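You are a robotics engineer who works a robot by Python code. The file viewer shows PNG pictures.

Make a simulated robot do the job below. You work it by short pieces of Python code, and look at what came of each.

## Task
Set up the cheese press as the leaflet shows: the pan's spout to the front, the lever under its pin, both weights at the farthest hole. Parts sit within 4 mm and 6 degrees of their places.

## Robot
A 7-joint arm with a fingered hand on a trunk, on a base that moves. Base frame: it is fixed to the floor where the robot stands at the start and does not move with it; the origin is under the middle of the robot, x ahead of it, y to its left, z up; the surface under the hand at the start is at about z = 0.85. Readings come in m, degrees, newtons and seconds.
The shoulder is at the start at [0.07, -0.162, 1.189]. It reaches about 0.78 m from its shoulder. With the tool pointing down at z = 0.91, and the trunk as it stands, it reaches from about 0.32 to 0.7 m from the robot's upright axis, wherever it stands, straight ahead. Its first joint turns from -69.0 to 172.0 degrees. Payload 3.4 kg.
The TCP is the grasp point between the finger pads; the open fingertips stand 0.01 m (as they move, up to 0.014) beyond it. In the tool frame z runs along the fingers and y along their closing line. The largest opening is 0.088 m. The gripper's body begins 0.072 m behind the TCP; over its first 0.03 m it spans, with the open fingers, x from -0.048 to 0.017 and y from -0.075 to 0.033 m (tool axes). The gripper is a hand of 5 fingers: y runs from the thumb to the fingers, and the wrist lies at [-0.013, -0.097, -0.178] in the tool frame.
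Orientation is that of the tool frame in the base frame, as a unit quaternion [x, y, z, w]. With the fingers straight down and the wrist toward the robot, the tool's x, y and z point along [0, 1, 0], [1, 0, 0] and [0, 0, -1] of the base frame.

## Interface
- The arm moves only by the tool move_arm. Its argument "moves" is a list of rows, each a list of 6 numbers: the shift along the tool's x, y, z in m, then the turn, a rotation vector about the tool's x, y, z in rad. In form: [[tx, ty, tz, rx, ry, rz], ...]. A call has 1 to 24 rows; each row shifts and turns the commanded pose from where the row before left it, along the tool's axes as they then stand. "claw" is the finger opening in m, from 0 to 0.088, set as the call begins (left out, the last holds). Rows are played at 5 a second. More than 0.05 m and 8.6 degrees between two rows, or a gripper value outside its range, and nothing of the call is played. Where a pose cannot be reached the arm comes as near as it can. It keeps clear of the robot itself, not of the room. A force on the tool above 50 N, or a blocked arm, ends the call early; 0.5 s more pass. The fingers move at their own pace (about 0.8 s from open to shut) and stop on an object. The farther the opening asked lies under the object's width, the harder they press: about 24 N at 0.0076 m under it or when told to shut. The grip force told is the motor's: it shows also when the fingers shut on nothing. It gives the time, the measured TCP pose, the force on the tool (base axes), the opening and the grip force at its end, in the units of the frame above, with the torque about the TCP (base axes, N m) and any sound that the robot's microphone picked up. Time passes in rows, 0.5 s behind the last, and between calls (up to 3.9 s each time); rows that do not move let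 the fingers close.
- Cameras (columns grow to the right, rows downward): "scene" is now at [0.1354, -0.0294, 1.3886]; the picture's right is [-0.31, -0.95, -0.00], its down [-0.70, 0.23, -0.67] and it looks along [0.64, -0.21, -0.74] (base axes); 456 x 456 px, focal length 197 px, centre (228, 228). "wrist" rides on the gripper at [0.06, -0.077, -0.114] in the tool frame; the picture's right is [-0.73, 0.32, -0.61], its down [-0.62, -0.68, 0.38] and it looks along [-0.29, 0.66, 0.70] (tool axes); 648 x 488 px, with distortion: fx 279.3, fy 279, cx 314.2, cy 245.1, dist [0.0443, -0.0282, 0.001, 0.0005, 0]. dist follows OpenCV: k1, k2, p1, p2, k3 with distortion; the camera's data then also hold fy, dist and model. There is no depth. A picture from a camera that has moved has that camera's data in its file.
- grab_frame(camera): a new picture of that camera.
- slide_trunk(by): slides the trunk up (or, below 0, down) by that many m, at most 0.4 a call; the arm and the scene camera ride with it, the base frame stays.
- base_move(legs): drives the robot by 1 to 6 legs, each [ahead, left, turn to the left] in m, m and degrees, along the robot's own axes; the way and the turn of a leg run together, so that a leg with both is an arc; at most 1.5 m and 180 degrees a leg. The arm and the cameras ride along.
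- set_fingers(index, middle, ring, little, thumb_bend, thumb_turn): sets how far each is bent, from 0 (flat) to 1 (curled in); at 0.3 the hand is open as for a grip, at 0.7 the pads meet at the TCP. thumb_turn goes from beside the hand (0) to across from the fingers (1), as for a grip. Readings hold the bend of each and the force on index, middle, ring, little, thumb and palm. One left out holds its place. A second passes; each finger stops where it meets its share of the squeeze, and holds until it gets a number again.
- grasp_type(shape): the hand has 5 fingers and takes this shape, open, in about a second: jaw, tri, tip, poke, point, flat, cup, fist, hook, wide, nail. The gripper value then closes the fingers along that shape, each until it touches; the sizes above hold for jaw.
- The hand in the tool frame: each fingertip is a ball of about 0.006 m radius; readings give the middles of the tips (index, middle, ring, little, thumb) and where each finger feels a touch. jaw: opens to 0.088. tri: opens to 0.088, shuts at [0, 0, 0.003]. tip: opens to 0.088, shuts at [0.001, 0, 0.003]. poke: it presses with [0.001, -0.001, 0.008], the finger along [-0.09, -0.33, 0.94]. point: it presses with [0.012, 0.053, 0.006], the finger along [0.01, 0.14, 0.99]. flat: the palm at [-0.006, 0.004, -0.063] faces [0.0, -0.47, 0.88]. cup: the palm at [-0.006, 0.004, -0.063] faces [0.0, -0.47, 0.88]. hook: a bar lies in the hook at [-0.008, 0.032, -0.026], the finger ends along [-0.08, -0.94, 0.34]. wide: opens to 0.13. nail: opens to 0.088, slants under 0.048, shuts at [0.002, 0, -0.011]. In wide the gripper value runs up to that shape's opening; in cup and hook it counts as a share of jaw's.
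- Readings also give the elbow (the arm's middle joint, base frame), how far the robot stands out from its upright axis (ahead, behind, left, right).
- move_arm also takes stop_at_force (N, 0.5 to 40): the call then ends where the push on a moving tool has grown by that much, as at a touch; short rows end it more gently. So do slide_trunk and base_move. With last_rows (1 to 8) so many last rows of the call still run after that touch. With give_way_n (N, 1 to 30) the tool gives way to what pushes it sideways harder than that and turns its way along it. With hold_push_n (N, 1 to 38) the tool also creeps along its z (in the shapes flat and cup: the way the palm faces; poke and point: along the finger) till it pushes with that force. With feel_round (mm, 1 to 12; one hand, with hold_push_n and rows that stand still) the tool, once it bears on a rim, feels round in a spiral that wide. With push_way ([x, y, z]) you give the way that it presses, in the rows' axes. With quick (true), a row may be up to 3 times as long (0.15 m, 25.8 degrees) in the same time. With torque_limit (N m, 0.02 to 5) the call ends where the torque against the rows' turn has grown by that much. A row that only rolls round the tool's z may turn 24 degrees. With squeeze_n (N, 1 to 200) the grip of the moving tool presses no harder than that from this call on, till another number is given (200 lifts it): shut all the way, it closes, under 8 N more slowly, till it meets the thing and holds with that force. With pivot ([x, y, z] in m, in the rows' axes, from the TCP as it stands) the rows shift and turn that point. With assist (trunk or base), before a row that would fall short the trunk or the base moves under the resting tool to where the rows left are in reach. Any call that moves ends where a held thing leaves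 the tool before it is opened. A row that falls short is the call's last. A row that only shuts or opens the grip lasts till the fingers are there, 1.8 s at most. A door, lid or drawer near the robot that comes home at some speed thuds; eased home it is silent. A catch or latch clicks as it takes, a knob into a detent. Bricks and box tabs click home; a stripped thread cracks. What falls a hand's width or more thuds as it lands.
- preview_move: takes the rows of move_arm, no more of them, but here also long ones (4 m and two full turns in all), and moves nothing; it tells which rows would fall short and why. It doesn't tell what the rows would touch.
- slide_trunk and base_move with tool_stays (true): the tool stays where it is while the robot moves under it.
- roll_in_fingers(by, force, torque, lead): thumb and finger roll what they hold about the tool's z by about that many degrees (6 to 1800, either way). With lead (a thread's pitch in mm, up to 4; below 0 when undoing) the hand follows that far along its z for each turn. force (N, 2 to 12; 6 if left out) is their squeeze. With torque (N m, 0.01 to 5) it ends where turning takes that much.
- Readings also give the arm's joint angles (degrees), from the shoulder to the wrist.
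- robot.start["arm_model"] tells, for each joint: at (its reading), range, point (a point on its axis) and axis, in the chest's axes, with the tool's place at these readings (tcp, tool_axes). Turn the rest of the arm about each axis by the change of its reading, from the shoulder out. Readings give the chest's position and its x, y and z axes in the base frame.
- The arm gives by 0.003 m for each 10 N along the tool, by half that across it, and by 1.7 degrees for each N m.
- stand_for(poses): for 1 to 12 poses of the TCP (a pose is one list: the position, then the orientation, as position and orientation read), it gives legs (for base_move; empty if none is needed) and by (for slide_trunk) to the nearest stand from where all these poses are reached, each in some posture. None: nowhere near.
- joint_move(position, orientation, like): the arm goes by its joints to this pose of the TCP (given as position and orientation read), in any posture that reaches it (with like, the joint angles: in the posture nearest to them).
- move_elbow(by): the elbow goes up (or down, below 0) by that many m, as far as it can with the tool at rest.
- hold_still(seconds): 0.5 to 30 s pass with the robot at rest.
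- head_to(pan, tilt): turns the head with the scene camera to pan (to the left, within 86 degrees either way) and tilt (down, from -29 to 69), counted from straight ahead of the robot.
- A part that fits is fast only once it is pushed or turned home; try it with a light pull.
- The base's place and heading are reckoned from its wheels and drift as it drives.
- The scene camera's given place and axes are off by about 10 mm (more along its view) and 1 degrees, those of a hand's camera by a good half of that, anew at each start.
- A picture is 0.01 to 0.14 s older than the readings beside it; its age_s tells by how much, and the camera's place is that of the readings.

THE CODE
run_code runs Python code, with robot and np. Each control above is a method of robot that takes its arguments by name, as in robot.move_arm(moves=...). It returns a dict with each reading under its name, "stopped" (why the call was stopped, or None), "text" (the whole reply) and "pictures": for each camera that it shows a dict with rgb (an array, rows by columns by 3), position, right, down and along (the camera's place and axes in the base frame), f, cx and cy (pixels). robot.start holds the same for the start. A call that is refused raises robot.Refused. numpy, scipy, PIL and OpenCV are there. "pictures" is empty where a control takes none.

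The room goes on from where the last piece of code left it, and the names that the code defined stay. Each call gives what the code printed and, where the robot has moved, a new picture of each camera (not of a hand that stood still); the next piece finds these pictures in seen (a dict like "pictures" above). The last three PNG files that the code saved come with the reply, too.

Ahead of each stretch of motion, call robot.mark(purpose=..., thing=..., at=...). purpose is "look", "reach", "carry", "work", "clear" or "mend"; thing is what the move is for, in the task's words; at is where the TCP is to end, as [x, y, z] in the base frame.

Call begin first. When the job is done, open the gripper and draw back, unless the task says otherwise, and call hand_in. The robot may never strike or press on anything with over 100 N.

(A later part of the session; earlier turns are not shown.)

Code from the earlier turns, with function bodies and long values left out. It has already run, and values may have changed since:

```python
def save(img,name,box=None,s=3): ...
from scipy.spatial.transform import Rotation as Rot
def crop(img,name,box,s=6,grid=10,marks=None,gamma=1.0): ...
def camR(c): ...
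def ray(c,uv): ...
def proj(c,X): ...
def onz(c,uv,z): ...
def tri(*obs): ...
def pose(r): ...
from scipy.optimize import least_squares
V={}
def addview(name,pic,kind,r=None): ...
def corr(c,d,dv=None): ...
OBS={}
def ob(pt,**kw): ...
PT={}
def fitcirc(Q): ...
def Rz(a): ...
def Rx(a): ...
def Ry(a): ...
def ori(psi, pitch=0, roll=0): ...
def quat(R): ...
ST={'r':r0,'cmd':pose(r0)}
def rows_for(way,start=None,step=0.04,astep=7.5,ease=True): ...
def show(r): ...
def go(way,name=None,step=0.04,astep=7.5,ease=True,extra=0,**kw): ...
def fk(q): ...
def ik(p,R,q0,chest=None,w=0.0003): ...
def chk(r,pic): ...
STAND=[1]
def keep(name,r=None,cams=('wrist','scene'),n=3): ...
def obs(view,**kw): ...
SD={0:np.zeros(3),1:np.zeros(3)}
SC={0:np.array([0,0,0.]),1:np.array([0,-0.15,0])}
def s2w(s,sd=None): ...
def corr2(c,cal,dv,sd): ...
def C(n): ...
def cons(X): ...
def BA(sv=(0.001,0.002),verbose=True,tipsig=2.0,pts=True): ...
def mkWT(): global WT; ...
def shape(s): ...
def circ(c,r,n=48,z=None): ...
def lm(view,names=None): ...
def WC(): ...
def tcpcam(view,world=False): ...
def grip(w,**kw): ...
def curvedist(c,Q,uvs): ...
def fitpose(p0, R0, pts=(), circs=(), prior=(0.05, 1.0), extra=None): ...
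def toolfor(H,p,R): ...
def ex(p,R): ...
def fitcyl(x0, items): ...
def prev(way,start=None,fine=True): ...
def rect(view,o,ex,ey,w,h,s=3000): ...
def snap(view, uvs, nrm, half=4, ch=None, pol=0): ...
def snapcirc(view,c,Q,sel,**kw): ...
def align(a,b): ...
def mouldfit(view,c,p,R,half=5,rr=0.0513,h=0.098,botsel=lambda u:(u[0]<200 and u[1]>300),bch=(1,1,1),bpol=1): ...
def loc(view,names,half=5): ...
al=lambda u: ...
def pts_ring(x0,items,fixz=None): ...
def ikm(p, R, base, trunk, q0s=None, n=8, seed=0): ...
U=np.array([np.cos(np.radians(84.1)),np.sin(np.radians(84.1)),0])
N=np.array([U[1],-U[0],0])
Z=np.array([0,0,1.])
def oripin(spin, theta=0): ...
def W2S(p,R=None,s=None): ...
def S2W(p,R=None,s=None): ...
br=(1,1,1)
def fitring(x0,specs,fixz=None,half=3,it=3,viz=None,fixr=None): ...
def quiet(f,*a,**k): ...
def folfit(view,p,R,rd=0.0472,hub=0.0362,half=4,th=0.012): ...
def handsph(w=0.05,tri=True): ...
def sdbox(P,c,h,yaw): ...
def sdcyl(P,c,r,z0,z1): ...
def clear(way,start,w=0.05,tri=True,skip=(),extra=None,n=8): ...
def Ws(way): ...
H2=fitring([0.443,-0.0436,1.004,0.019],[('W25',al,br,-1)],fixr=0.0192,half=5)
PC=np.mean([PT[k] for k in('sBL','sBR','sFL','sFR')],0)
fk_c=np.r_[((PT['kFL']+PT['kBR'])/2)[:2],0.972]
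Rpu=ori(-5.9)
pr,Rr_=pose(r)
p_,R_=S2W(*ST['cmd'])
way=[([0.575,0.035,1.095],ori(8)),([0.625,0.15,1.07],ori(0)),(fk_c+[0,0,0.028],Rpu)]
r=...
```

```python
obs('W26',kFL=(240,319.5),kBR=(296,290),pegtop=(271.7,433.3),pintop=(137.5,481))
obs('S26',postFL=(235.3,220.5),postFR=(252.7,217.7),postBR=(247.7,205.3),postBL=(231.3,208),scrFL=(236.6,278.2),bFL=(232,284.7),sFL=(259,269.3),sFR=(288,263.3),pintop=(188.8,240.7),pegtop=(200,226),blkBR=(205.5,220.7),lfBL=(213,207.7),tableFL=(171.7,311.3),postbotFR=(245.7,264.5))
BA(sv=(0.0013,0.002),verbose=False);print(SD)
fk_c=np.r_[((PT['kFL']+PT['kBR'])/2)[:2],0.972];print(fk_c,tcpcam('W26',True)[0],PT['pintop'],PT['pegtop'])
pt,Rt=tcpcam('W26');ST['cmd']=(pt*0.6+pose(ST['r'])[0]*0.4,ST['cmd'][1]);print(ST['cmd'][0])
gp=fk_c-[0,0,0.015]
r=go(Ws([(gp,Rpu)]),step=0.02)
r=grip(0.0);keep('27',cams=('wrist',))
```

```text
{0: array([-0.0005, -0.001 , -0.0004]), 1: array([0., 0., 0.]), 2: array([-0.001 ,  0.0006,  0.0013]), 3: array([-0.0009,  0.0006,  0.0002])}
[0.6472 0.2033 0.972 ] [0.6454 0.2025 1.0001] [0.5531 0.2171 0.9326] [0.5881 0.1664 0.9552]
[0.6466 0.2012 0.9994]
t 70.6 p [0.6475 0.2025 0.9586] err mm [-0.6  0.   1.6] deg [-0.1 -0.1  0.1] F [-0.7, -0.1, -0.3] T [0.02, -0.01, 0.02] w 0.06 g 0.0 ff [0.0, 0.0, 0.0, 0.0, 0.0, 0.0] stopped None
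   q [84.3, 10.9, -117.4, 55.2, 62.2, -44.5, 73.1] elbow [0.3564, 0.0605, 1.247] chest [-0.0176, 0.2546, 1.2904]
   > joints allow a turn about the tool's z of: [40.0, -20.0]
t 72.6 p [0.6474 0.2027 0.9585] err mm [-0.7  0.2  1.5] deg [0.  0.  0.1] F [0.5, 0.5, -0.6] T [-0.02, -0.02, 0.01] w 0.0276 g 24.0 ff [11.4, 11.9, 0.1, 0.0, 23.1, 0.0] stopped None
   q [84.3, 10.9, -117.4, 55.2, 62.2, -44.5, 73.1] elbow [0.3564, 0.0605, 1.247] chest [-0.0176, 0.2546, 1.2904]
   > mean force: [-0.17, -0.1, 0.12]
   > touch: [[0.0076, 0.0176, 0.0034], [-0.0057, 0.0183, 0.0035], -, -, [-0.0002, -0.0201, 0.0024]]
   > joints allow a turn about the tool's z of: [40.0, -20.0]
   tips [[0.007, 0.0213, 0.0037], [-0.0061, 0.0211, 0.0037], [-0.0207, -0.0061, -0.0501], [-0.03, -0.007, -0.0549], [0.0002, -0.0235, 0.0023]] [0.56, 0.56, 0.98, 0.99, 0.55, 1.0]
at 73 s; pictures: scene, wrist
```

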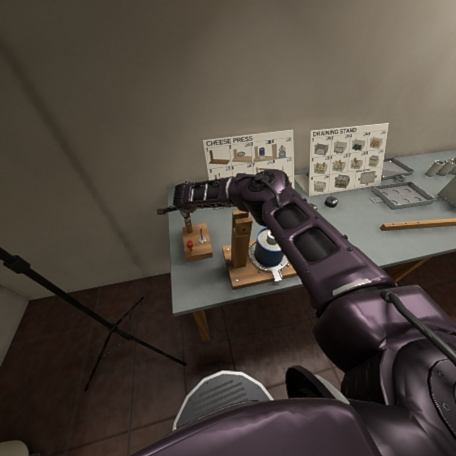

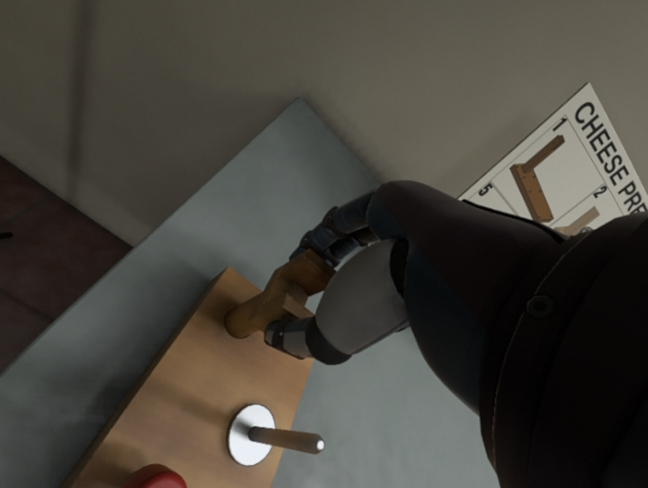

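```python
robot.mark(purpose='carry',thing='pusher',at=[0.4447,-0.0433,1.07])
ext=np.array([[0,0,z,0.012] for z in (0.03,0.06,0.095)])
way=[(gp+[0,0,0.065],Rpu),([0.625,0.15,1.085],Rpu),([0.565,0.03,1.135],Rpu),([0.49,-0.04,1.135],Rpu),([0.4455,-0.0433,1.127],Rpu)]
clear(way,(gp+[0,0,0.04],Rpu),0.03,skip=('pusher',),extra=ext)
r=go(Ws([(gp+[0,0,0.035],Rpu)]),step=0.01,stop_at_force=12)
if not r['stopped']:
    r=go(Ws(way),'28',step=0.035);print(r['fingertips'])
    crop(V['W28']['rgb'],'a.png',(120,230,360,460),s=6,gamma=0.7)
    crop(V['W28']['rgb'],'b.png',(0,100,400,488),s=3.2,gamma=0.8,marks=lm('W28'))
    crop(V['S28']['rgb'],'c.png',(220,170,320,290),s=10,marks=lm('S28'))
```

```text
{'table': (0.038, 0.0, [0.0, 0.0, 0.095]), 'mould': (0.036, 5.0, [0.0, 0.0, 0.095]), 'block': (0.004, 0.0, [0.0, 0.0, 0.095]), 'peg': (0.03, 1.7, [0.0, 0.0, 0.095])}
t 74.9 p [0.6483 0.2032 0.9921] err mm [0.2 0.7 0.1] deg [-0.1 -0.1 -0. ] F [0.5, 0.9, -1.5] T [0.02, 0.01, -0.01] w 0.0268 g 24.1 ff [11.3, 11.9, 0.1, 0.0, 23.3, 0.0] stopped None
   q [88.2, 12.8, -115.5, 59.5, 63.7, -48.2, 72.0] elbow [0.3555, 0.0523, 1.2644] chest [-0.0176, 0.2545, 1.2904]
   > touch: [[0.0071, 0.0184, 0.0042], [-0.006, 0.018, 0.0036], -, -, [0.0004, -0.0198, 0.0034]]
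   > joints allow a turn about the tool's z of: [40.0, -30.0]
t 78.6 p [ 0.4459 -0.0453  1.131 ] err mm [-0.4 -1.2  4. ] deg [-0.1 -0.1  0.1] F [-0.9, -0.8, -0.5] T [0.01, -0.03, 0.02] w 0.0253 g 23.6 ff [11.4, 12.9, 0.1, 0.1, 24.2, 0.0] stopped None
   q [119.4, 77.2, -119.6, 121.9, 64.3, -63.1, 57.1] elbow [0.1386, -0.2025, 1.3241] chest [-0.0197, 0.2528, 1.29]
   > touch: [[0.0076, 0.0175, 0.0045], [-0.0079, 0.0187, 0.0033], -, -, [-0.0015, -0.0194, 0.0007]]
   > joints allow a turn about the tool's z of: [60.0, -110.0]
[[0.0069, 0.0215, 0.0043], [-0.0084, 0.0209, 0.0024], [-0.0209, -0.0031, -0.0549], [-0.031, -0.0052, -0.059], [0.0, -0.0228, 0.0017]]
at 79 s; pictures: scene, wrist, a.png, b.png, c.png
```

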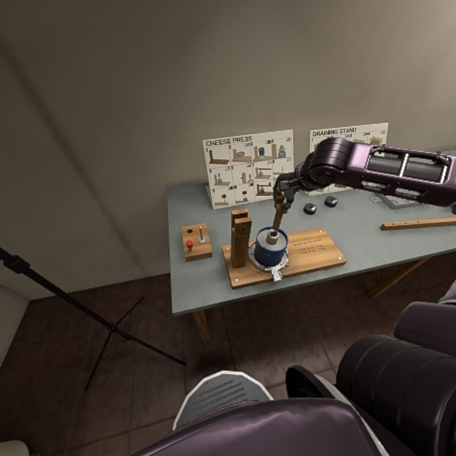

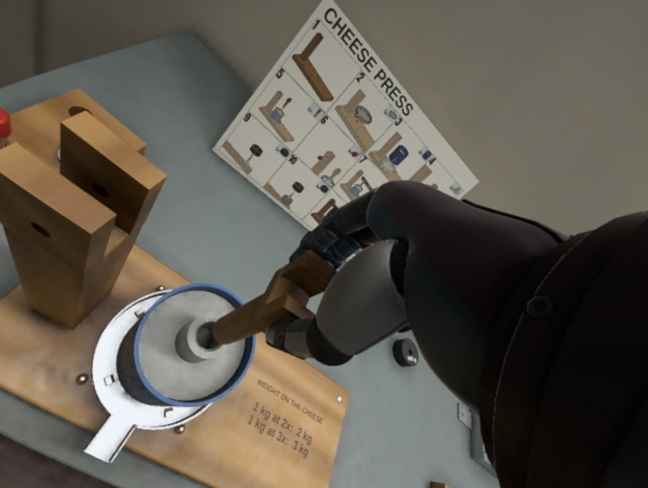

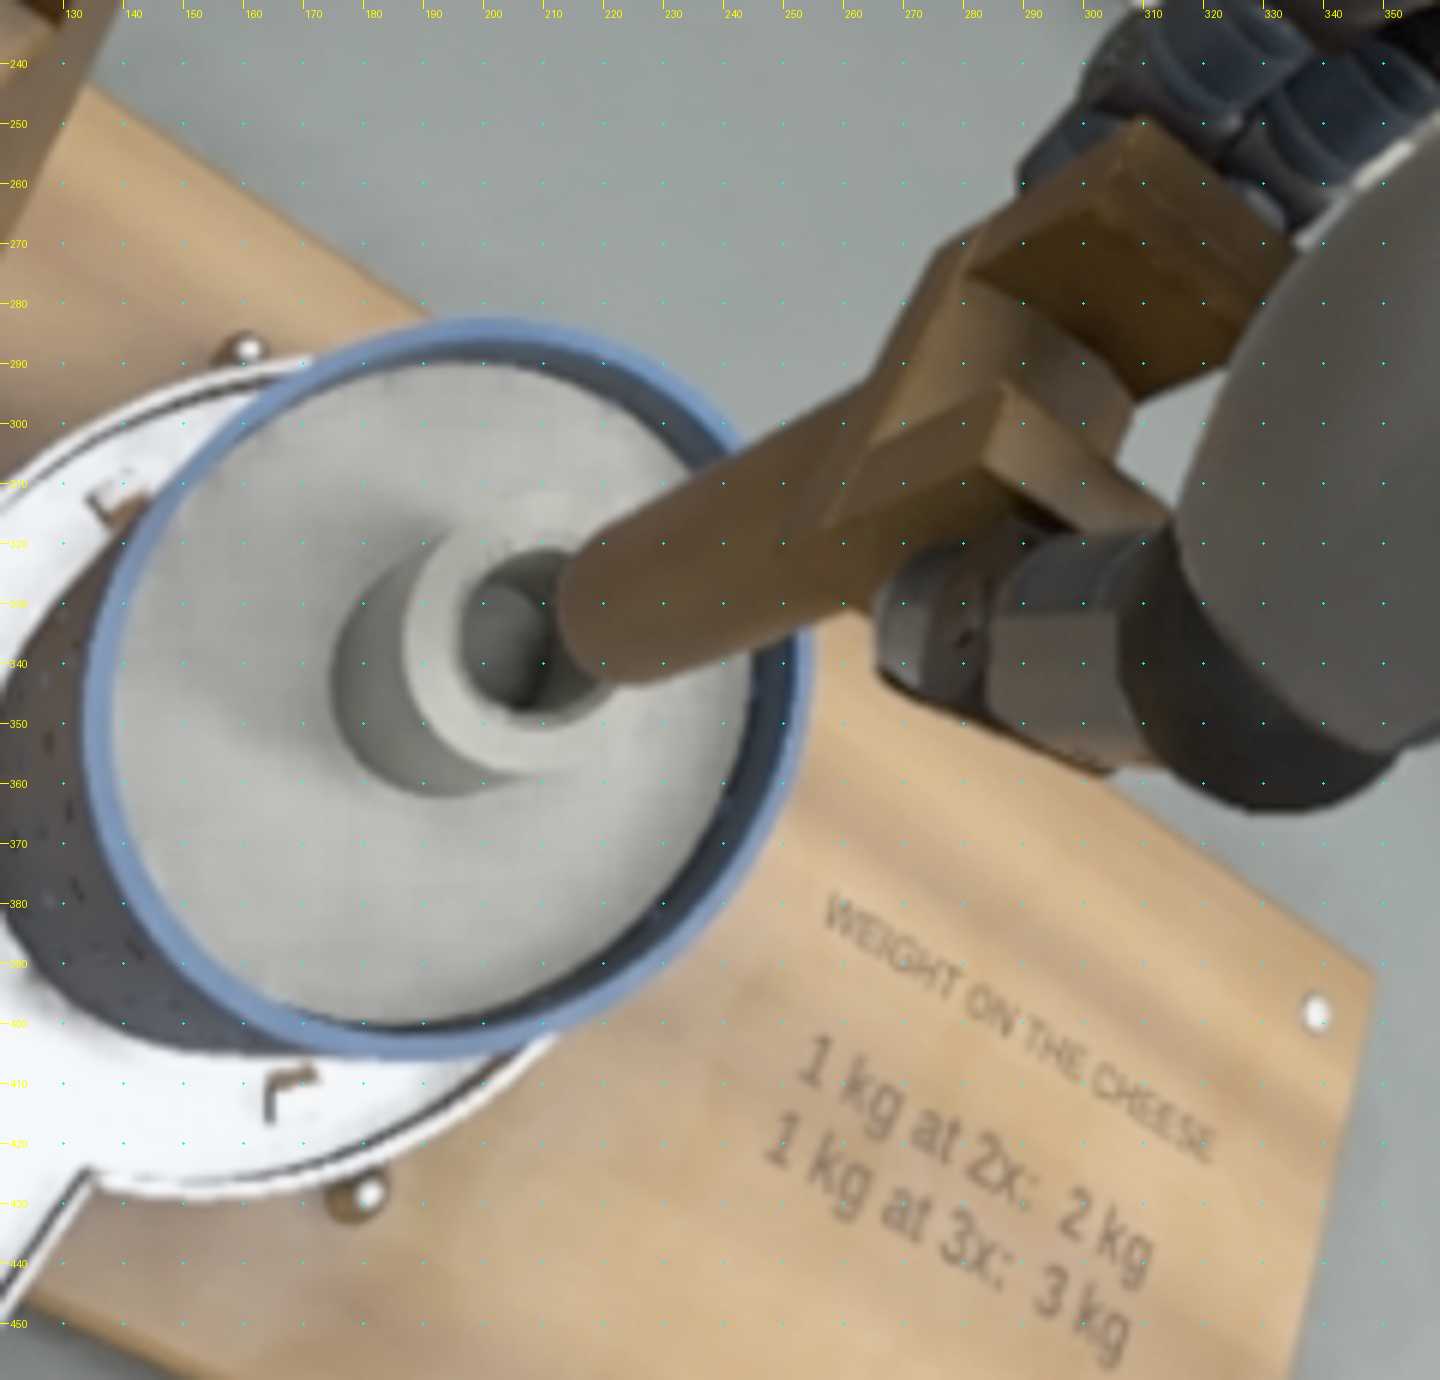

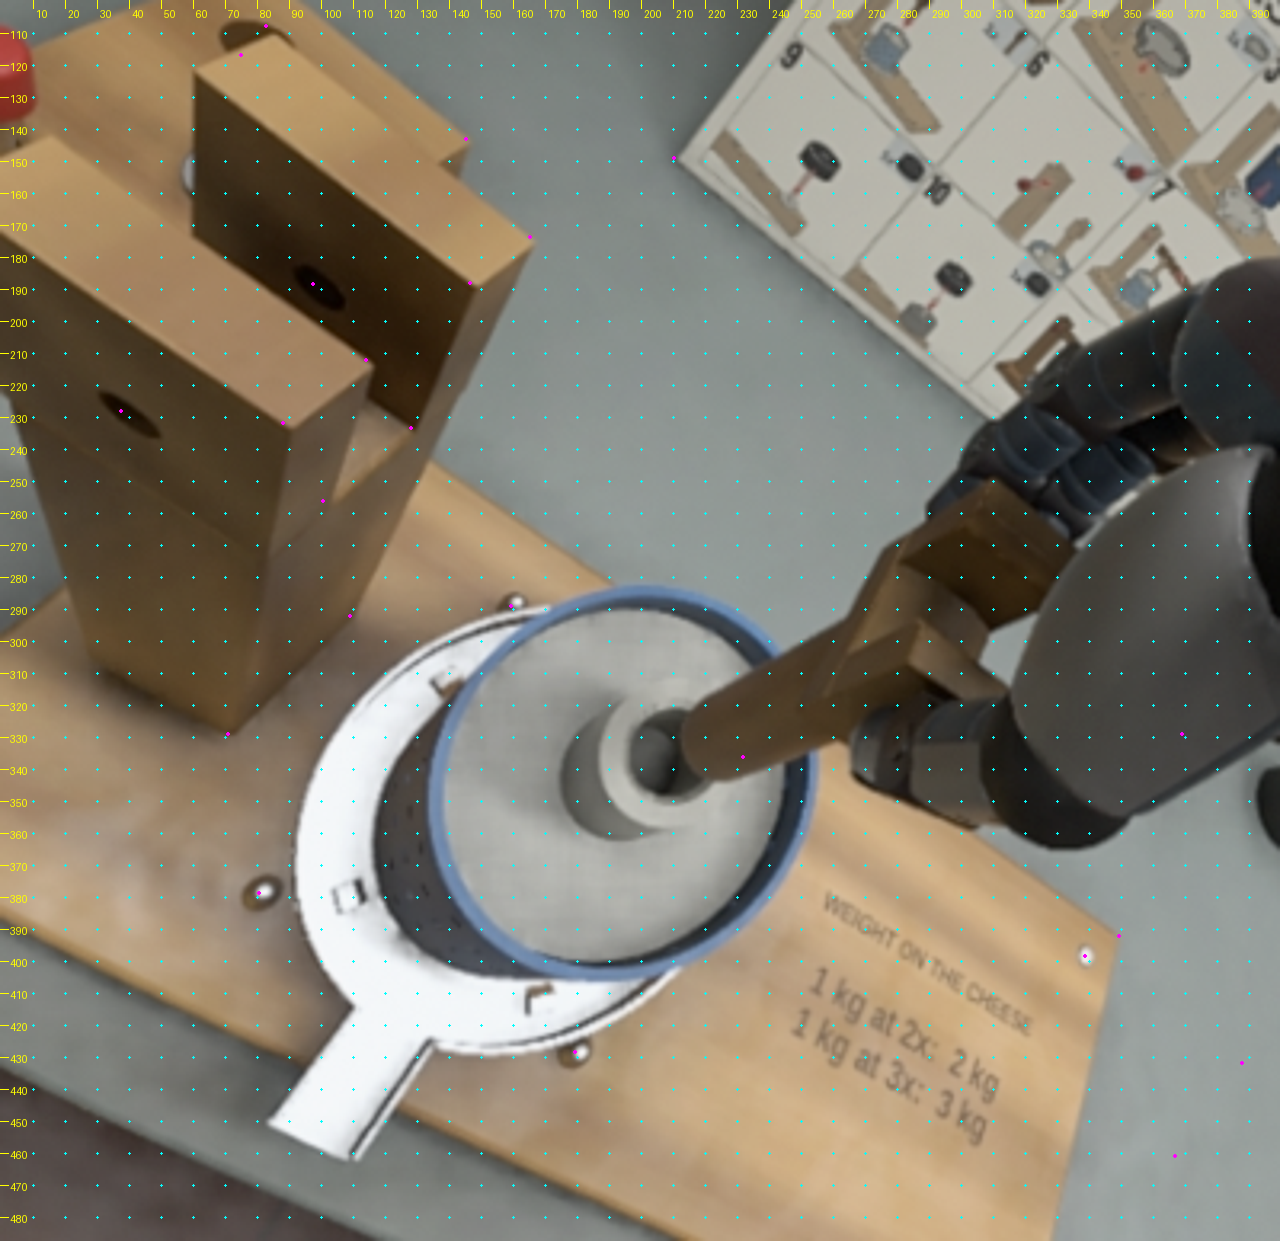

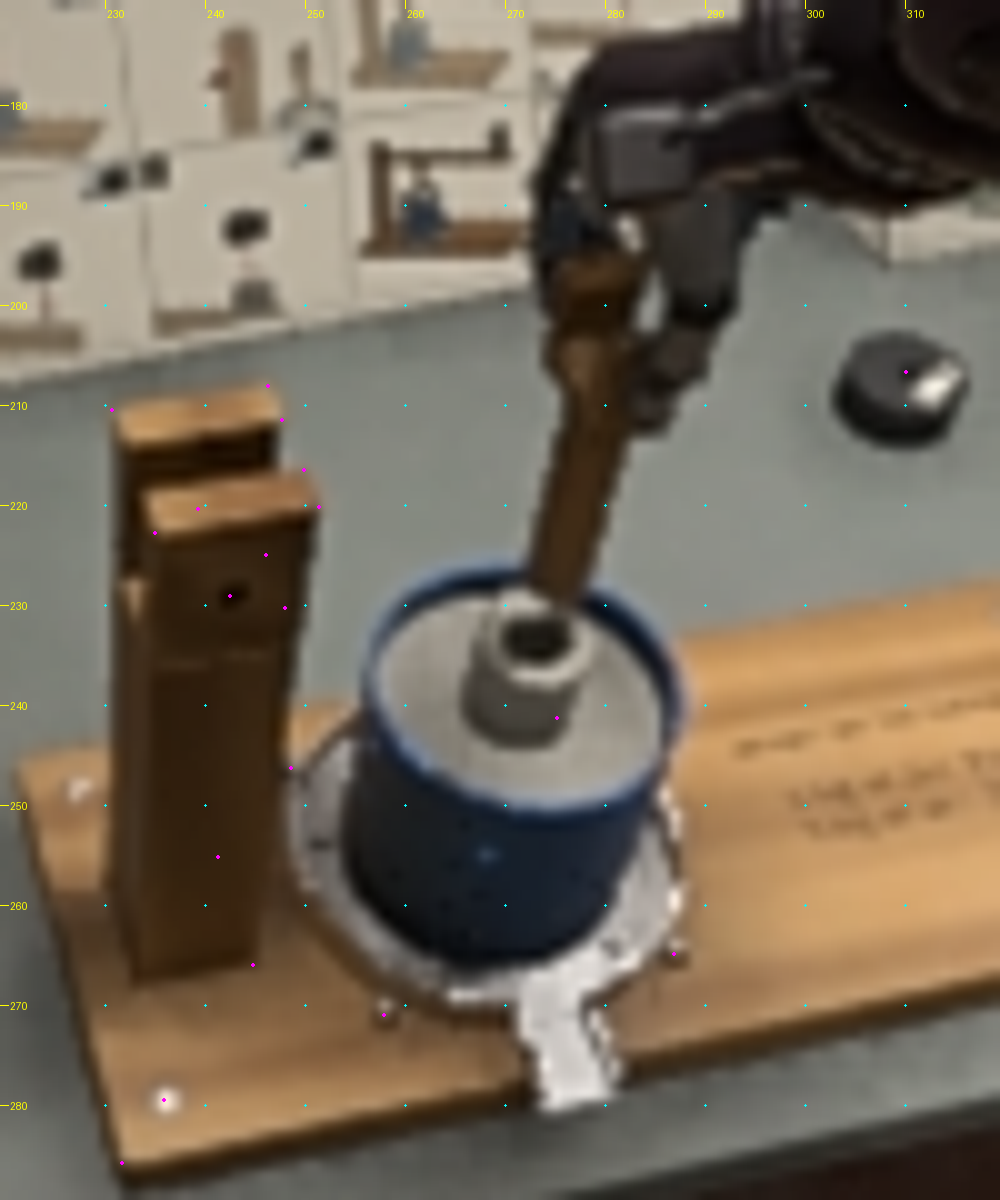

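```python
obs('W28',hole=(40,229.3),holeB=(99.3,189.5),postFR=(90.3,233.7),postFRi=(116.7,214),postBRi=(148.3,190),postBR=(166.7,175.3),postBL=(84.5,110),postbotFR=(72,329.3),sFL=(81.7,378.3),sFR=(179.7,428.5),lfBL=(211,150.3),blkBR=(146.3,144.3),scrBR=(339,398.3),bBR=(349.5,392),slotB=(129.3,234))
obs('S28',postFL=(234.8,223),postFR=(251.3,220.3),postBL=(230.7,210.3),scrFL=(236,279.5),bFL=(231.5,286),sFL=(258,270.8),sFR=(287,264.7),postbotFR=(245,265.7),hole=(242.6,229),w1=(309.8,206.5))
BA(sv=(0.0013,0.002),verbose=False);print(SD)
cw=C('W28');cs=C('S28');pt,Rt=tcpcam('W28',True)
H3=fitring([0.4447,-0.0433,1.0045,0.019],[('W25',al,br,-1),('W28',lambda u:u[0]<205 and u[1]>322,br,-1)],half=3)
SOCK=fitring([0.4447,-0.0433,1.0025,0.0114],[('W25',al,br,1),('W28',lambda u:u[0]<212 or u[1]>345,br,1)],half=3)
def sil(c,p,d,r,uvs):
    o=[]
    for u in uvs:
        O,D=ray(c,u);n=np.cross(D,d);n/=np.linalg.norm(n);o.append((abs((p-O)@n)-r)/np.linalg.norm(p-O)*c['f'])
    return np.array(o)
RB=np.array([N,U,Z]).T
def f(x):
    p=x[:3];R=Rot.from_rotvec(x[3:6]).as_matrix()@RB;L,rr=x[6:8];o=[]
    for m,uv in [((.0188,.0117,0),(310.5,248.7)),((.0188,-.0117,0),(336,271)),((-.0188,.0117,0),(283,307)),((.0188,.0117,-.036),(276,270.5))]: o.append((proj(cw,R@m+p)-uv)/1.0)
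    o.append(curvedist(cw,circ([0,0,-L],rr,60)@R.T+p,[(212.5,330),(215,322.5),(214,337),(220,342.5)])/0.5)
    o.append(sil(cw,p-R[:,2]*0.08,R[:,2],rr,[(222,316.3),(240,304.5),(262,293.5),(230,343),(245,337.5),(257,332.3)])/0.5)
    o.append(sil(cs,p-R[:,2]*0.08,R[:,2],rr,[(272.3,226),(278.7,227),(275.3,214),(282,215)])/0.5)
    o.append(curvedist(cs,circ([0,0,-L],rr,60)@R.T+p,[(275,230)])/0.7)
    q=R.T@(pt+Rt@[0,-0.0006,0.003]-p);o.append([q[0]/0.0007,(q[2]+0.0165)/0.0015])
    return np.concatenate(o)
s=least_squares(f,np.r_[pt+[0,0,0.014],0,0,0,0.118,0.0105],x_scale=0.001);x=s.x;print(np.round(s.fun,1),x,np.sqrt(np.diag(np.linalg.inv(s.jac.T@s.jac))))
Rpz=Rot.from_rotvec(x[3:6]).as_matrix()@RB;print('end',x[:3]-Rpz[:,2]*x[6],'tcp',pt,np.degrees(x[3:6]))
```

```text
{0: array([-0.0005, -0.001 , -0.0003]), 1: array([0., 0., 0.]), 2: array([-0.001 ,  0.0006,  0.0012]), 3: array([-0.001 ,  0.0008,  0.0005])}
[ 0.4451 -0.0434  1.0036  0.019 ] [('W25', 60, np.float64(0.37)), ('W28', 18, np.float64(0.18))]
[ 0.4446 -0.0432  1.0031  0.0114] [('W25', 60, np.float64(0.28)), ('W28', 38, np.float64(0.75))]
[-2.2 -0.5  3.   1.6  0.1 -0.3 -1.6 -0.4  0.1 -0.6  0.4 -0.2 -0.3  2.1 -0.4 -0.1  0.4 -0.6 -1.5  0.2 -1.8  0.2 -0.1 -1.2 -0.4] [ 0.4457 -0.044   1.1445 -0.0165  0.0043  0.0375  0.1138  0.0108] [0.0005 0.0005 0.0008 0.0085 0.0097 0.0139 0.0031 0.0002]
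end [ 0.4453 -0.0459  1.0307] tcp [ 0.4454 -0.0435  1.1304] [-0.9458  0.2455  2.1494]
at 79 s; pictures: none, as the robot has not moved
```

```python
crop(V['W28']['rgb'],'a.png',(240,240,345,345),s=12,gamma=0.55)
crop(V['W26']['rgb'],'b.png',(195,260,305,360),s=12,gamma=0.6)
```

```text
at 79 s; pictures: a.png, b.png
```

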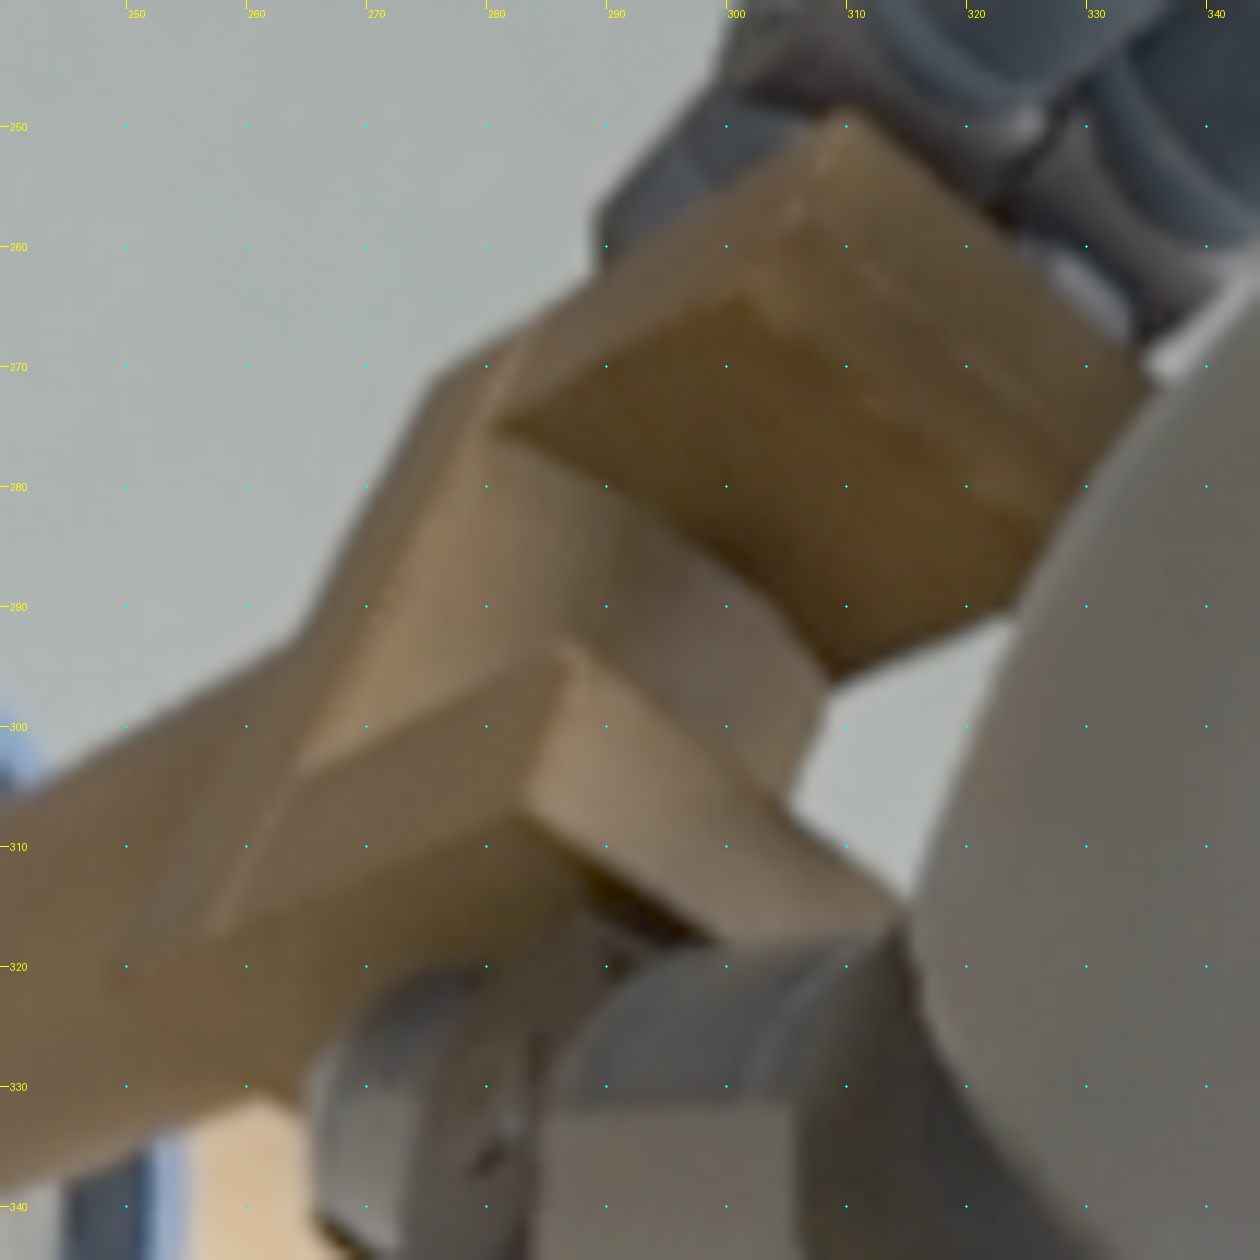

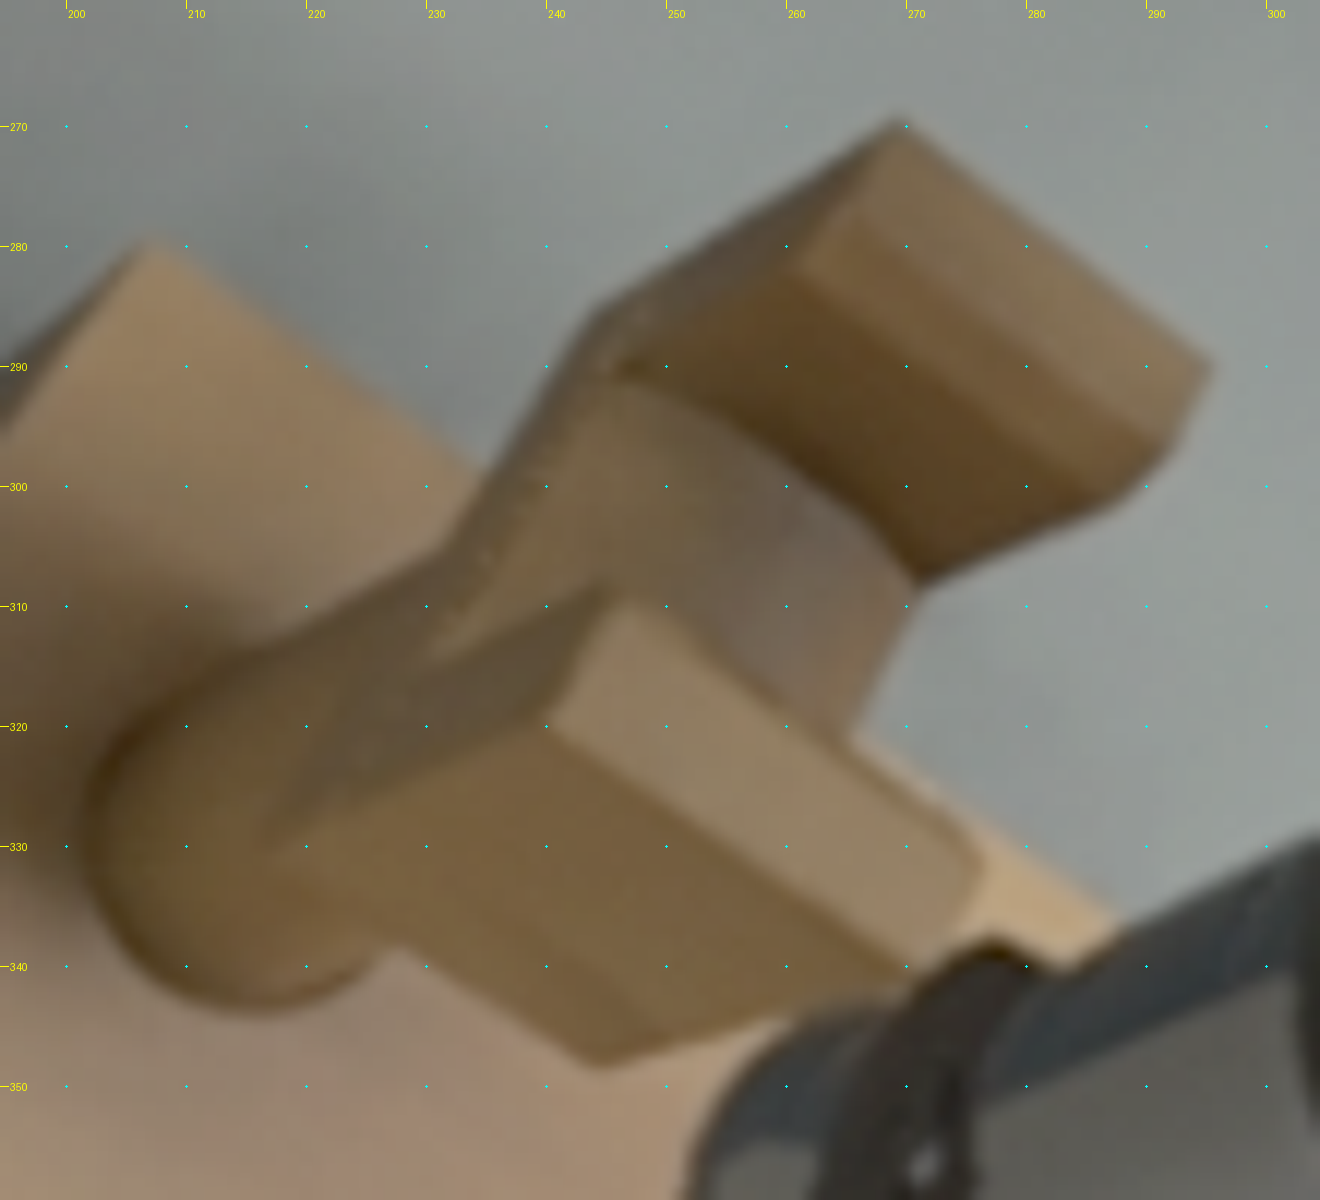

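```python
c26=C('W26')
def f(x):
    p=x[:3];R=Rot.from_rotvec(x[3:6]).as_matrix()@RB;L,rr,a,b,h,ai,hi=x[6:13];p2=x[13:16];R2=Rz(np.degrees(x[16]))@RB;o=[]
    for m,uv in [((a,b,0),(310,248)),((-a,b,0),(282.7,307.3)),((a,b,-h),(275.5,270.7)),((ai,b,-hi),(280,275.3)),((ai,-b,-hi),(309,297)),((-ai,b,-hi),(264.3,304)),((-a,b,-h),(249,321.5))]: o.append((proj(cw,R@m+p)-uv)/0.7)
    for m,uv in [((a,b,0),(269.5,269.3)),((a,-b,0),(295.7,290)),((-a,b,0),(239.7,319.5)),((a,b,-h),(244,285)),((-a,-b,-h),(244.5,349)),((-a,b,-h),(216,330)),((ai,b,-hi),(245,290.3)),((ai,-b,-hi),(271.3,309)),((-ai,b,-hi),(229.5,315))]: o.append((proj(c26,R2@m+p2)-uv)/0.7)
    o.append([(p2[2]-0.972)/0.0007])
    o.append(curvedist(cw,circ([0,0,-L],rr,60)@R.T+p,[(212.5,330),(215,322.5),(214,337),(220,342.5)])/0.5)
    o.append(sil(cw,p-R[:,2]*0.08,R[:,2],rr,[(222,316.3),(240,306),(262,293.7),(230,343),(245,337),(257,332.3)])/0.5)
    o.append(sil(cs,p-R[:,2]*0.08,R[:,2],rr,[(272.3,226),(278.7,227),(275.3,214),(282,215)])/0.7)
    o.append(curvedist(cs,circ([0,0,-L],rr,60)@R.T+p,[(275,230)])/0.7)
    q=R.T@(pt+Rt@[0,-0.0006,0.003]-p);o.append([q[0]/0.0007,(q[2]+0.0165)/0.0015])
    return np.concatenate(o)
s=least_squares(f,np.r_[pt+[0,0,0.014],0,0,0,0.118,0.0105,.0188,.0117,.036,.011,.03,fk_c,0],x_scale=0.001);x=s.x;print(np.round(s.fun,1));print(x);print(np.sqrt(np.diag(np.linalg.inv(s.jac.T@s.jac))))
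Rpz=Rot.from_rotvec(x[3:6]).as_matrix()@RB;pe=x[:3]-Rpz[:,2]*x[6];print('end',pe,'tcp',pt,np.degrees(x[3:6]),np.degrees(x[16]))
PUH=(Rt.T@(pe-pt),Rt.T@Rpz)
pT,RT=toolfor(PUH,np.array([0.4448,-0.0433,1.0036]),RB);print(pT,np.degrees(Rot.from_matrix(RT@Rt.T).as_rotvec()))
```

```text
[-0.6  0.8  0.4 -0.9  0.9 -1.  -0.7 -0.3  0.2  0.2  0.5  0.2 -1.1  1.1 -0.7  0.1 -0.3  0.2  0.5 -0.5  0.5 -0.2 -0.1 -0.2 -0.4  0.3  0.3 -0.1 -0.3  0.1  0.3
  0.4  0.2  0.1 -0.4  0.3 -0.1  0.2  0.4  0.1  0.5 -0.2 -0.5 -1.   0.2 -1.2  0.1 -0.6 -0.8 -0.9]
[ 0.4452 -0.044   1.1452 -0.021  -0.0053  0.0199  0.1167  0.0107  0.0188  0.0116  0.0356  0.0101  0.0249  0.647   0.2036  0.9722  0.0013]
[0.0005 0.0004 0.0008 0.0077 0.0087 0.0091 0.003  0.0002 0.0002 0.0002 0.0006 0.0002 0.0005 0.0004 0.0003 0.0007 0.0082]
end [ 0.4459 -0.0465  1.0285] tcp [ 0.4454 -0.0435  1.1304] [-1.2034 -0.3041  1.1413] 0.07384243266351617
[ 0.4449 -0.0424  1.1055] [ 1.2034  0.3041 -1.1413]
at 79 s; pictures: none, as the robot has not moved
```

```python
ST['cmd']=W2S(pt,Rt)
r=go(Ws([(pT+[0,0,0.006],RT)]),step=0.008)
r=go(Ws([(pT+[0,0,-0.045],RT)]),'29',step=0.006,stop_at_force=6)
print(tcpcam('W29',True)[0])
crop(V['W29']['rgb'],'a.png',(120,230,360,460),s=6,gamma=0.7)
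crop(V['W29']['rgb'],'b.png',(0,30,400,488),s=3,gamma=0.8,marks=lm('W29'))
```

```text
t 79.5 p [ 0.4466 -0.0435  1.1101] err mm [ 0.7 -0.  -1.4] deg [0.1 0.2 0.1] F [-0.1, 0.9, -0.1] T [-0.01, -0.03, 0.03] w 0.0253 g 24.3 ff [11.3, 13.1, 0.0, 0.1, 24.2, 0.0] stopped None
   q [116.2, 77.0, -120.4, 121.9, 61.4, -60.5, 60.4] elbow [0.1393, -0.2008, 1.3202] chest [-0.0197, 0.2527, 1.29]
   > touch: [[0.0072, 0.0177, 0.004], [-0.0078, 0.0179, 0.0023], -, -, [-0.0005, -0.02, 0.002]]
   > joints allow a turn about the tool's z of: [70.0, -110.0]
t 81.9 p [ 0.4469 -0.0431  1.0755] err mm [ 1.   0.4 15. ] deg [0.1 0.2 0.1] F [-0.3, -0.2, 0.3] T [-0.03, -0.02, -0.02] w 0.0256 g 24.0 ff [12.2, 12.3, 0.0, 0.0, 24.6, 0.1] stopped stopped in row 8: the force on the tool changed by as much as was asked; the commanded pose now lies on the row's line, as far along as the tool got
   q [110.5, 76.4, -121.3, 121.3, 55.3, -56.5, 64.2] elbow [0.1439, -0.1984, 1.3137] chest [-0.0197, 0.2527, 1.2899]
   > touch: [[0.0068, 0.0176, 0.0027], [-0.0081, 0.0186, 0.0029], -, -, [-0.0013, -0.0199, 0.002]]
   > joints allow a turn about the tool's z of: [80.0, -120.0]
   > stopped in row 8: the force on the tool changed by as much as was asked; the commanded pose now lies on the row's line, as far along as the tool got
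[ 0.4466 -0.0414  1.076 ]
at 82 s; pictures: scene, wrist, a.png, b.png
```

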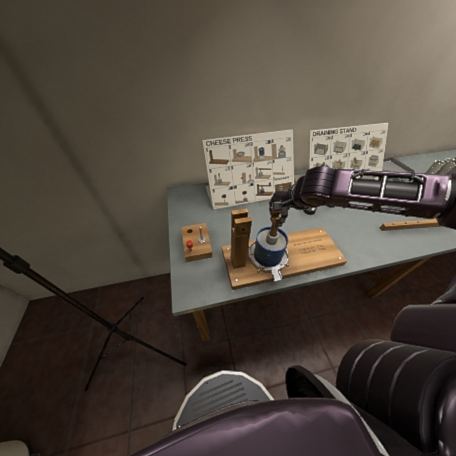

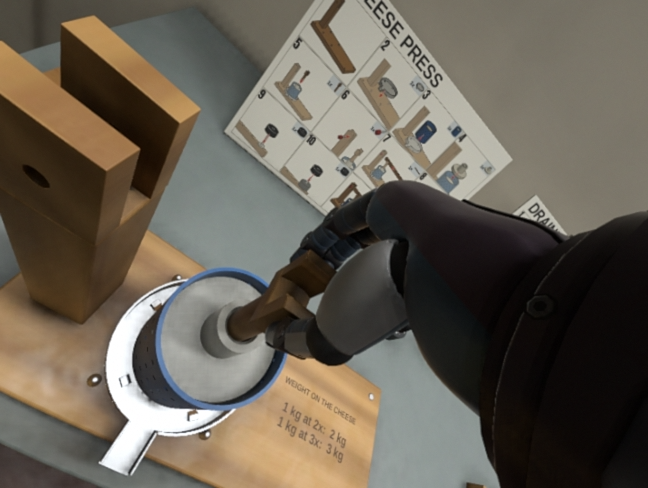

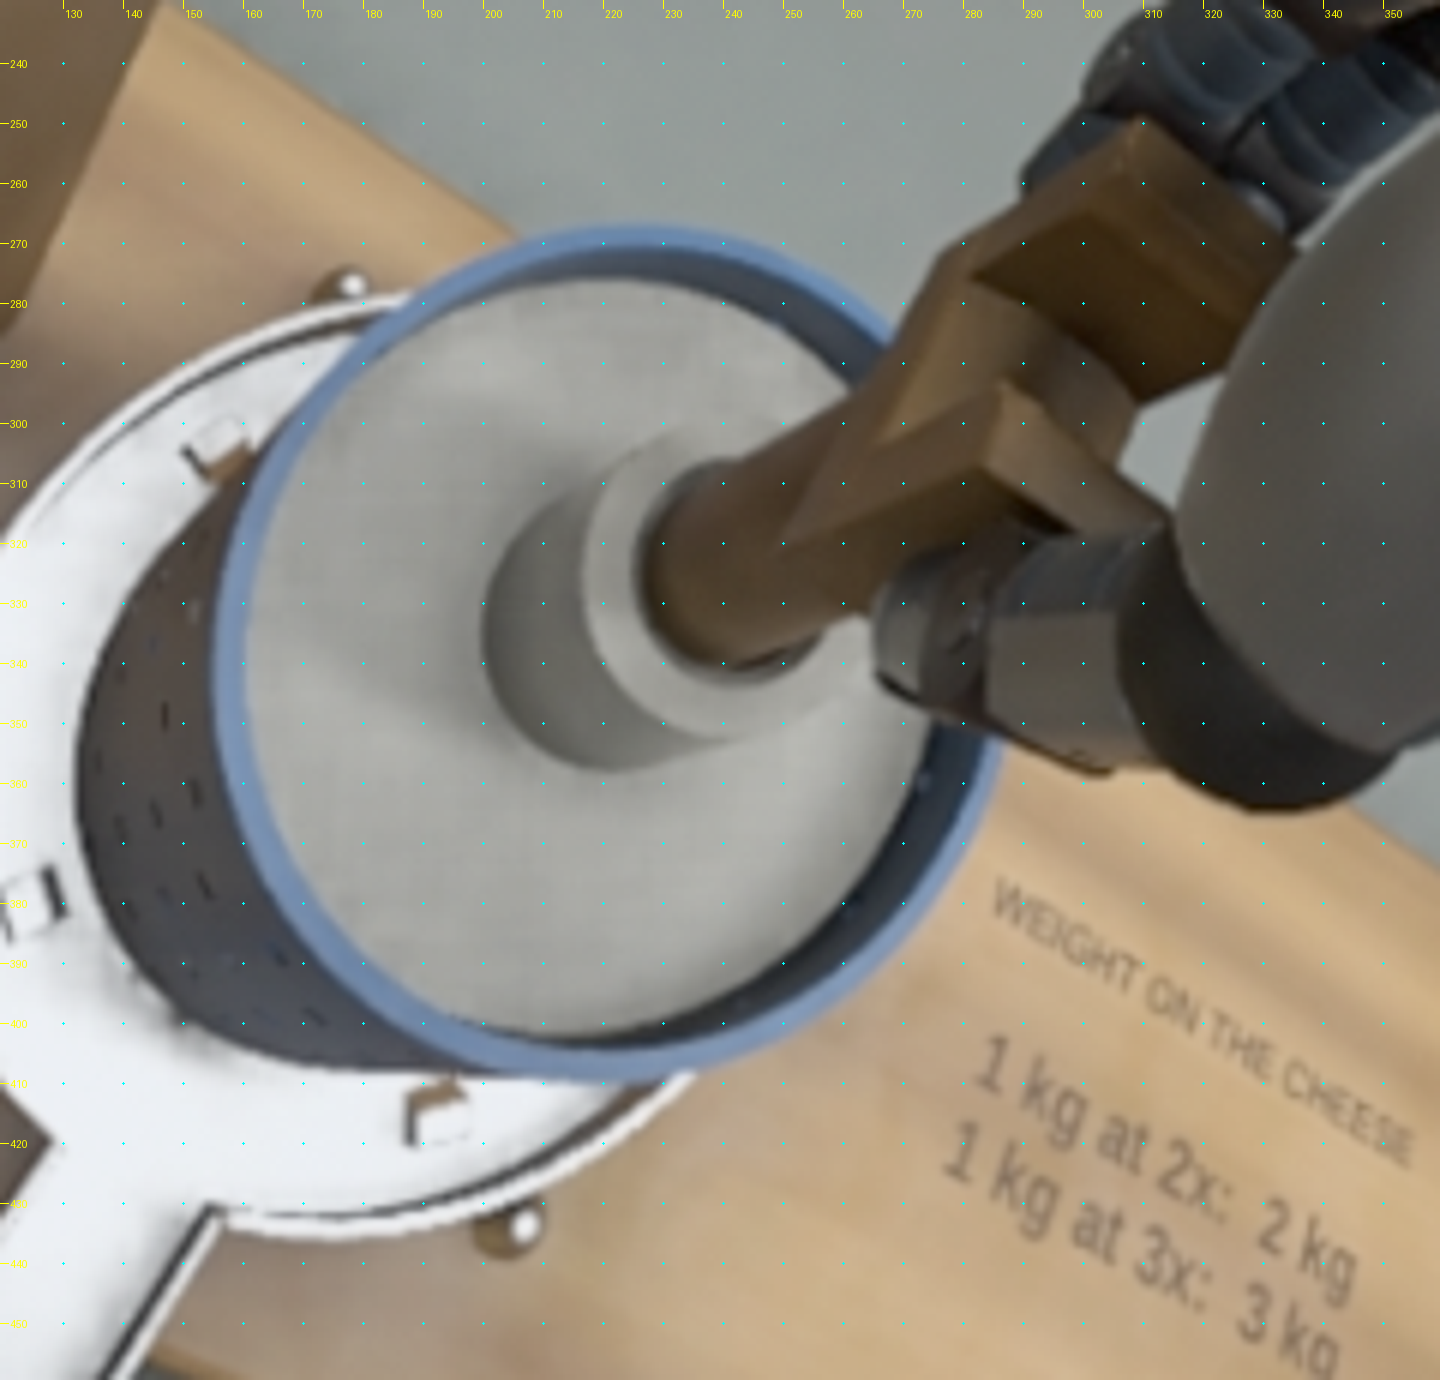

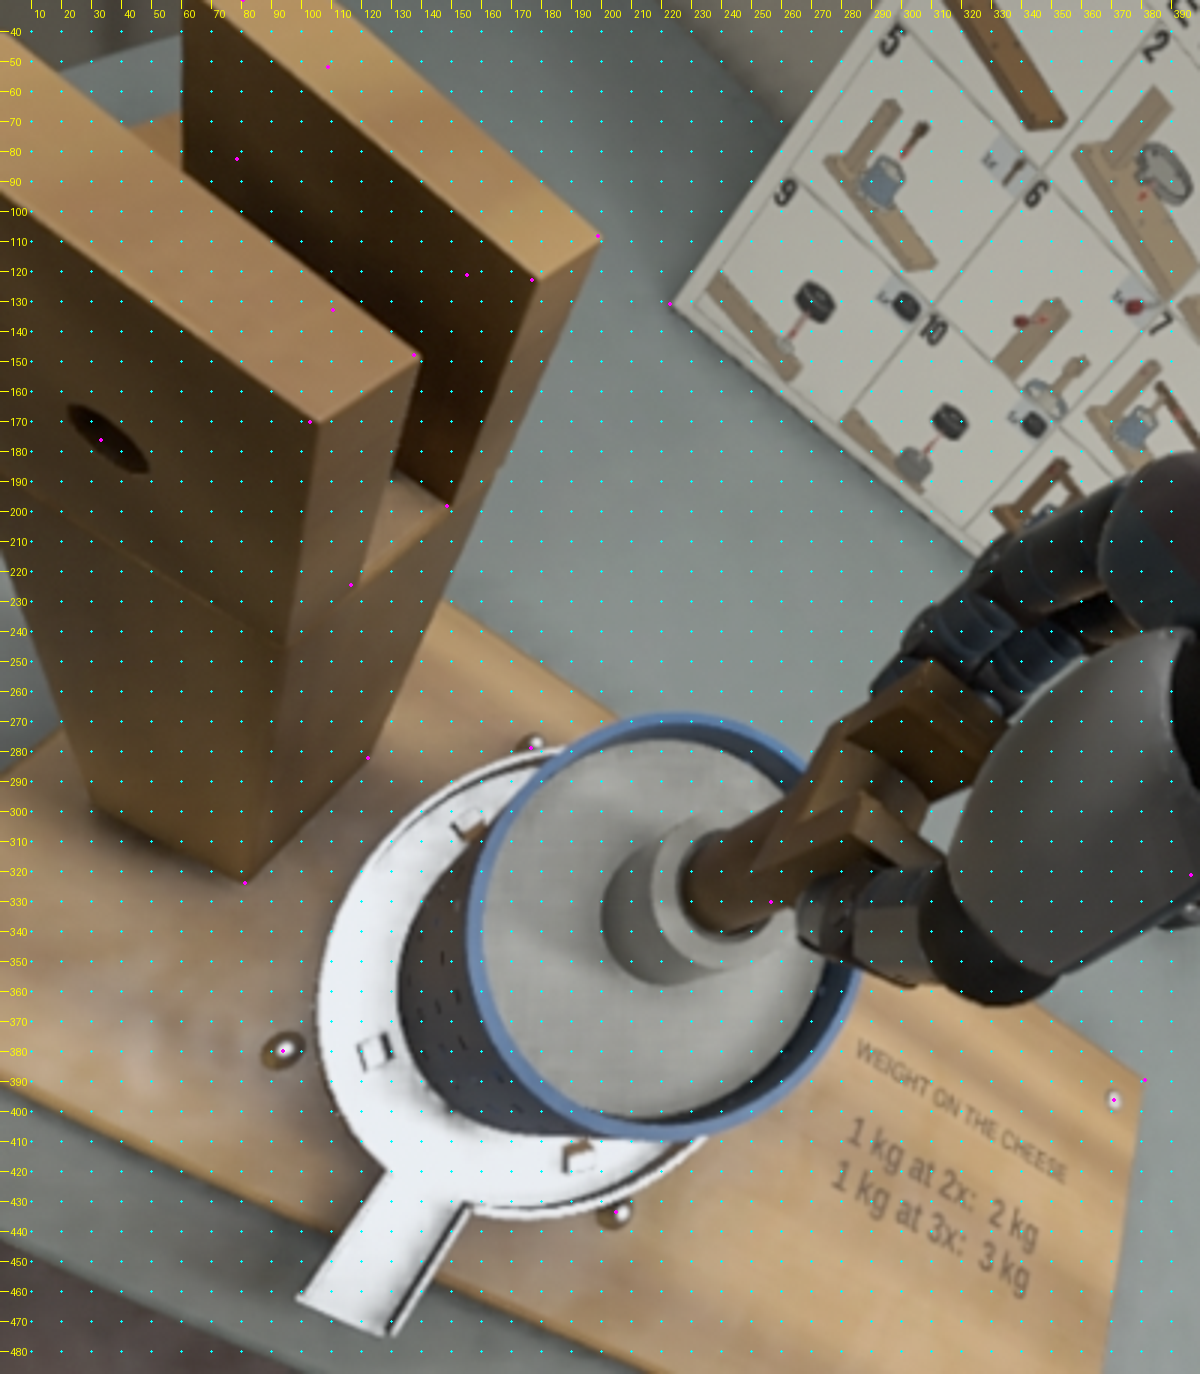

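```python
obs('W29',hole=(35.7,175.7),postFR=(105.3,170.3),postFRi=(139.7,148),postBRi=(179,123),postBR=(200.5,108.3),postbotFR=(81.5,324),sFL=(94,379.5),sFR=(204.5,433.5),lfBL=(223,131.5),scrBR=(370.8,396),bBR=(381.3,389),slotB=(149.7,198.3))
BA(sv=(0.0013,0.002),verbose=False)
def stack(v):
    print('hub',end=' ');h=fitring([0.4447,-0.0433,1.0036,0.019],[(v,lambda u:u[0]<236 and u[1]>315,br,-1)],half=4,fixz=1.0036,fixr=0.019)
    print('mould',end=' ');fitring([0.444,-0.0438,0.984,0.0518],[(v,lambda u:(u[1]<290 and 200<u[0]<262) or (u[1]>370 and u[0]>240),(1,0,0),1)],half=4,fixz=0.984,fixr=0.0518)
stack('W29');print(tcpcam('W29',True)[0])
robot.mark(purpose='work',thing='pusher',at=[0.442,-0.043,1.076])
p_,R_=ST['cmd']
r=go([(p_-N*0.005+[0,0,0.0005],R_)],'30',step=0.002,stop_at_force=4,extra=2)
crop(V['W30']['rgb'],'b.png',(0,100,400,488),s=3.3,gamma=0.8,marks=lm('W30'))
```

```text
hub [ 0.445  -0.0434  1.0036  0.019 ] [('W29', 16, np.float64(0.1))]
mould [ 0.4411 -0.0398  0.984   0.0518] [('W29', 18, np.float64(1.01))]
[ 0.4462 -0.041   1.0761]
t 83.1 p [ 0.4435 -0.0424  1.0771] err mm [1.6 0.2 1.1] deg [-0.1 -0.2  0.2] F [1.0, 0.1, -0.1] T [-0.03, -0.12, -0.02] w 0.0255 g 23.6 ff [12.8, 12.4, 0.1, 0.0, 23.5, 0.0] stopped None
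   q [110.6, 77.5, -121.2, 122.7, 54.6, -57.1, 64.5] elbow [0.1395, -0.2029, 1.3089] chest [-0.0192, 0.2527, 1.29]
   > mean force: [1.78, -0.81, -0.46]
   > touch: [[0.0066, 0.0182, 0.0031], [-0.0084, 0.0173, 0.0032], -, -, [-0.0014, -0.0205, 0.0022]]
   > joints allow a turn about the tool's z of: [70.0, -120.0]
at 83 s; pictures: scene, wrist, b.png
```

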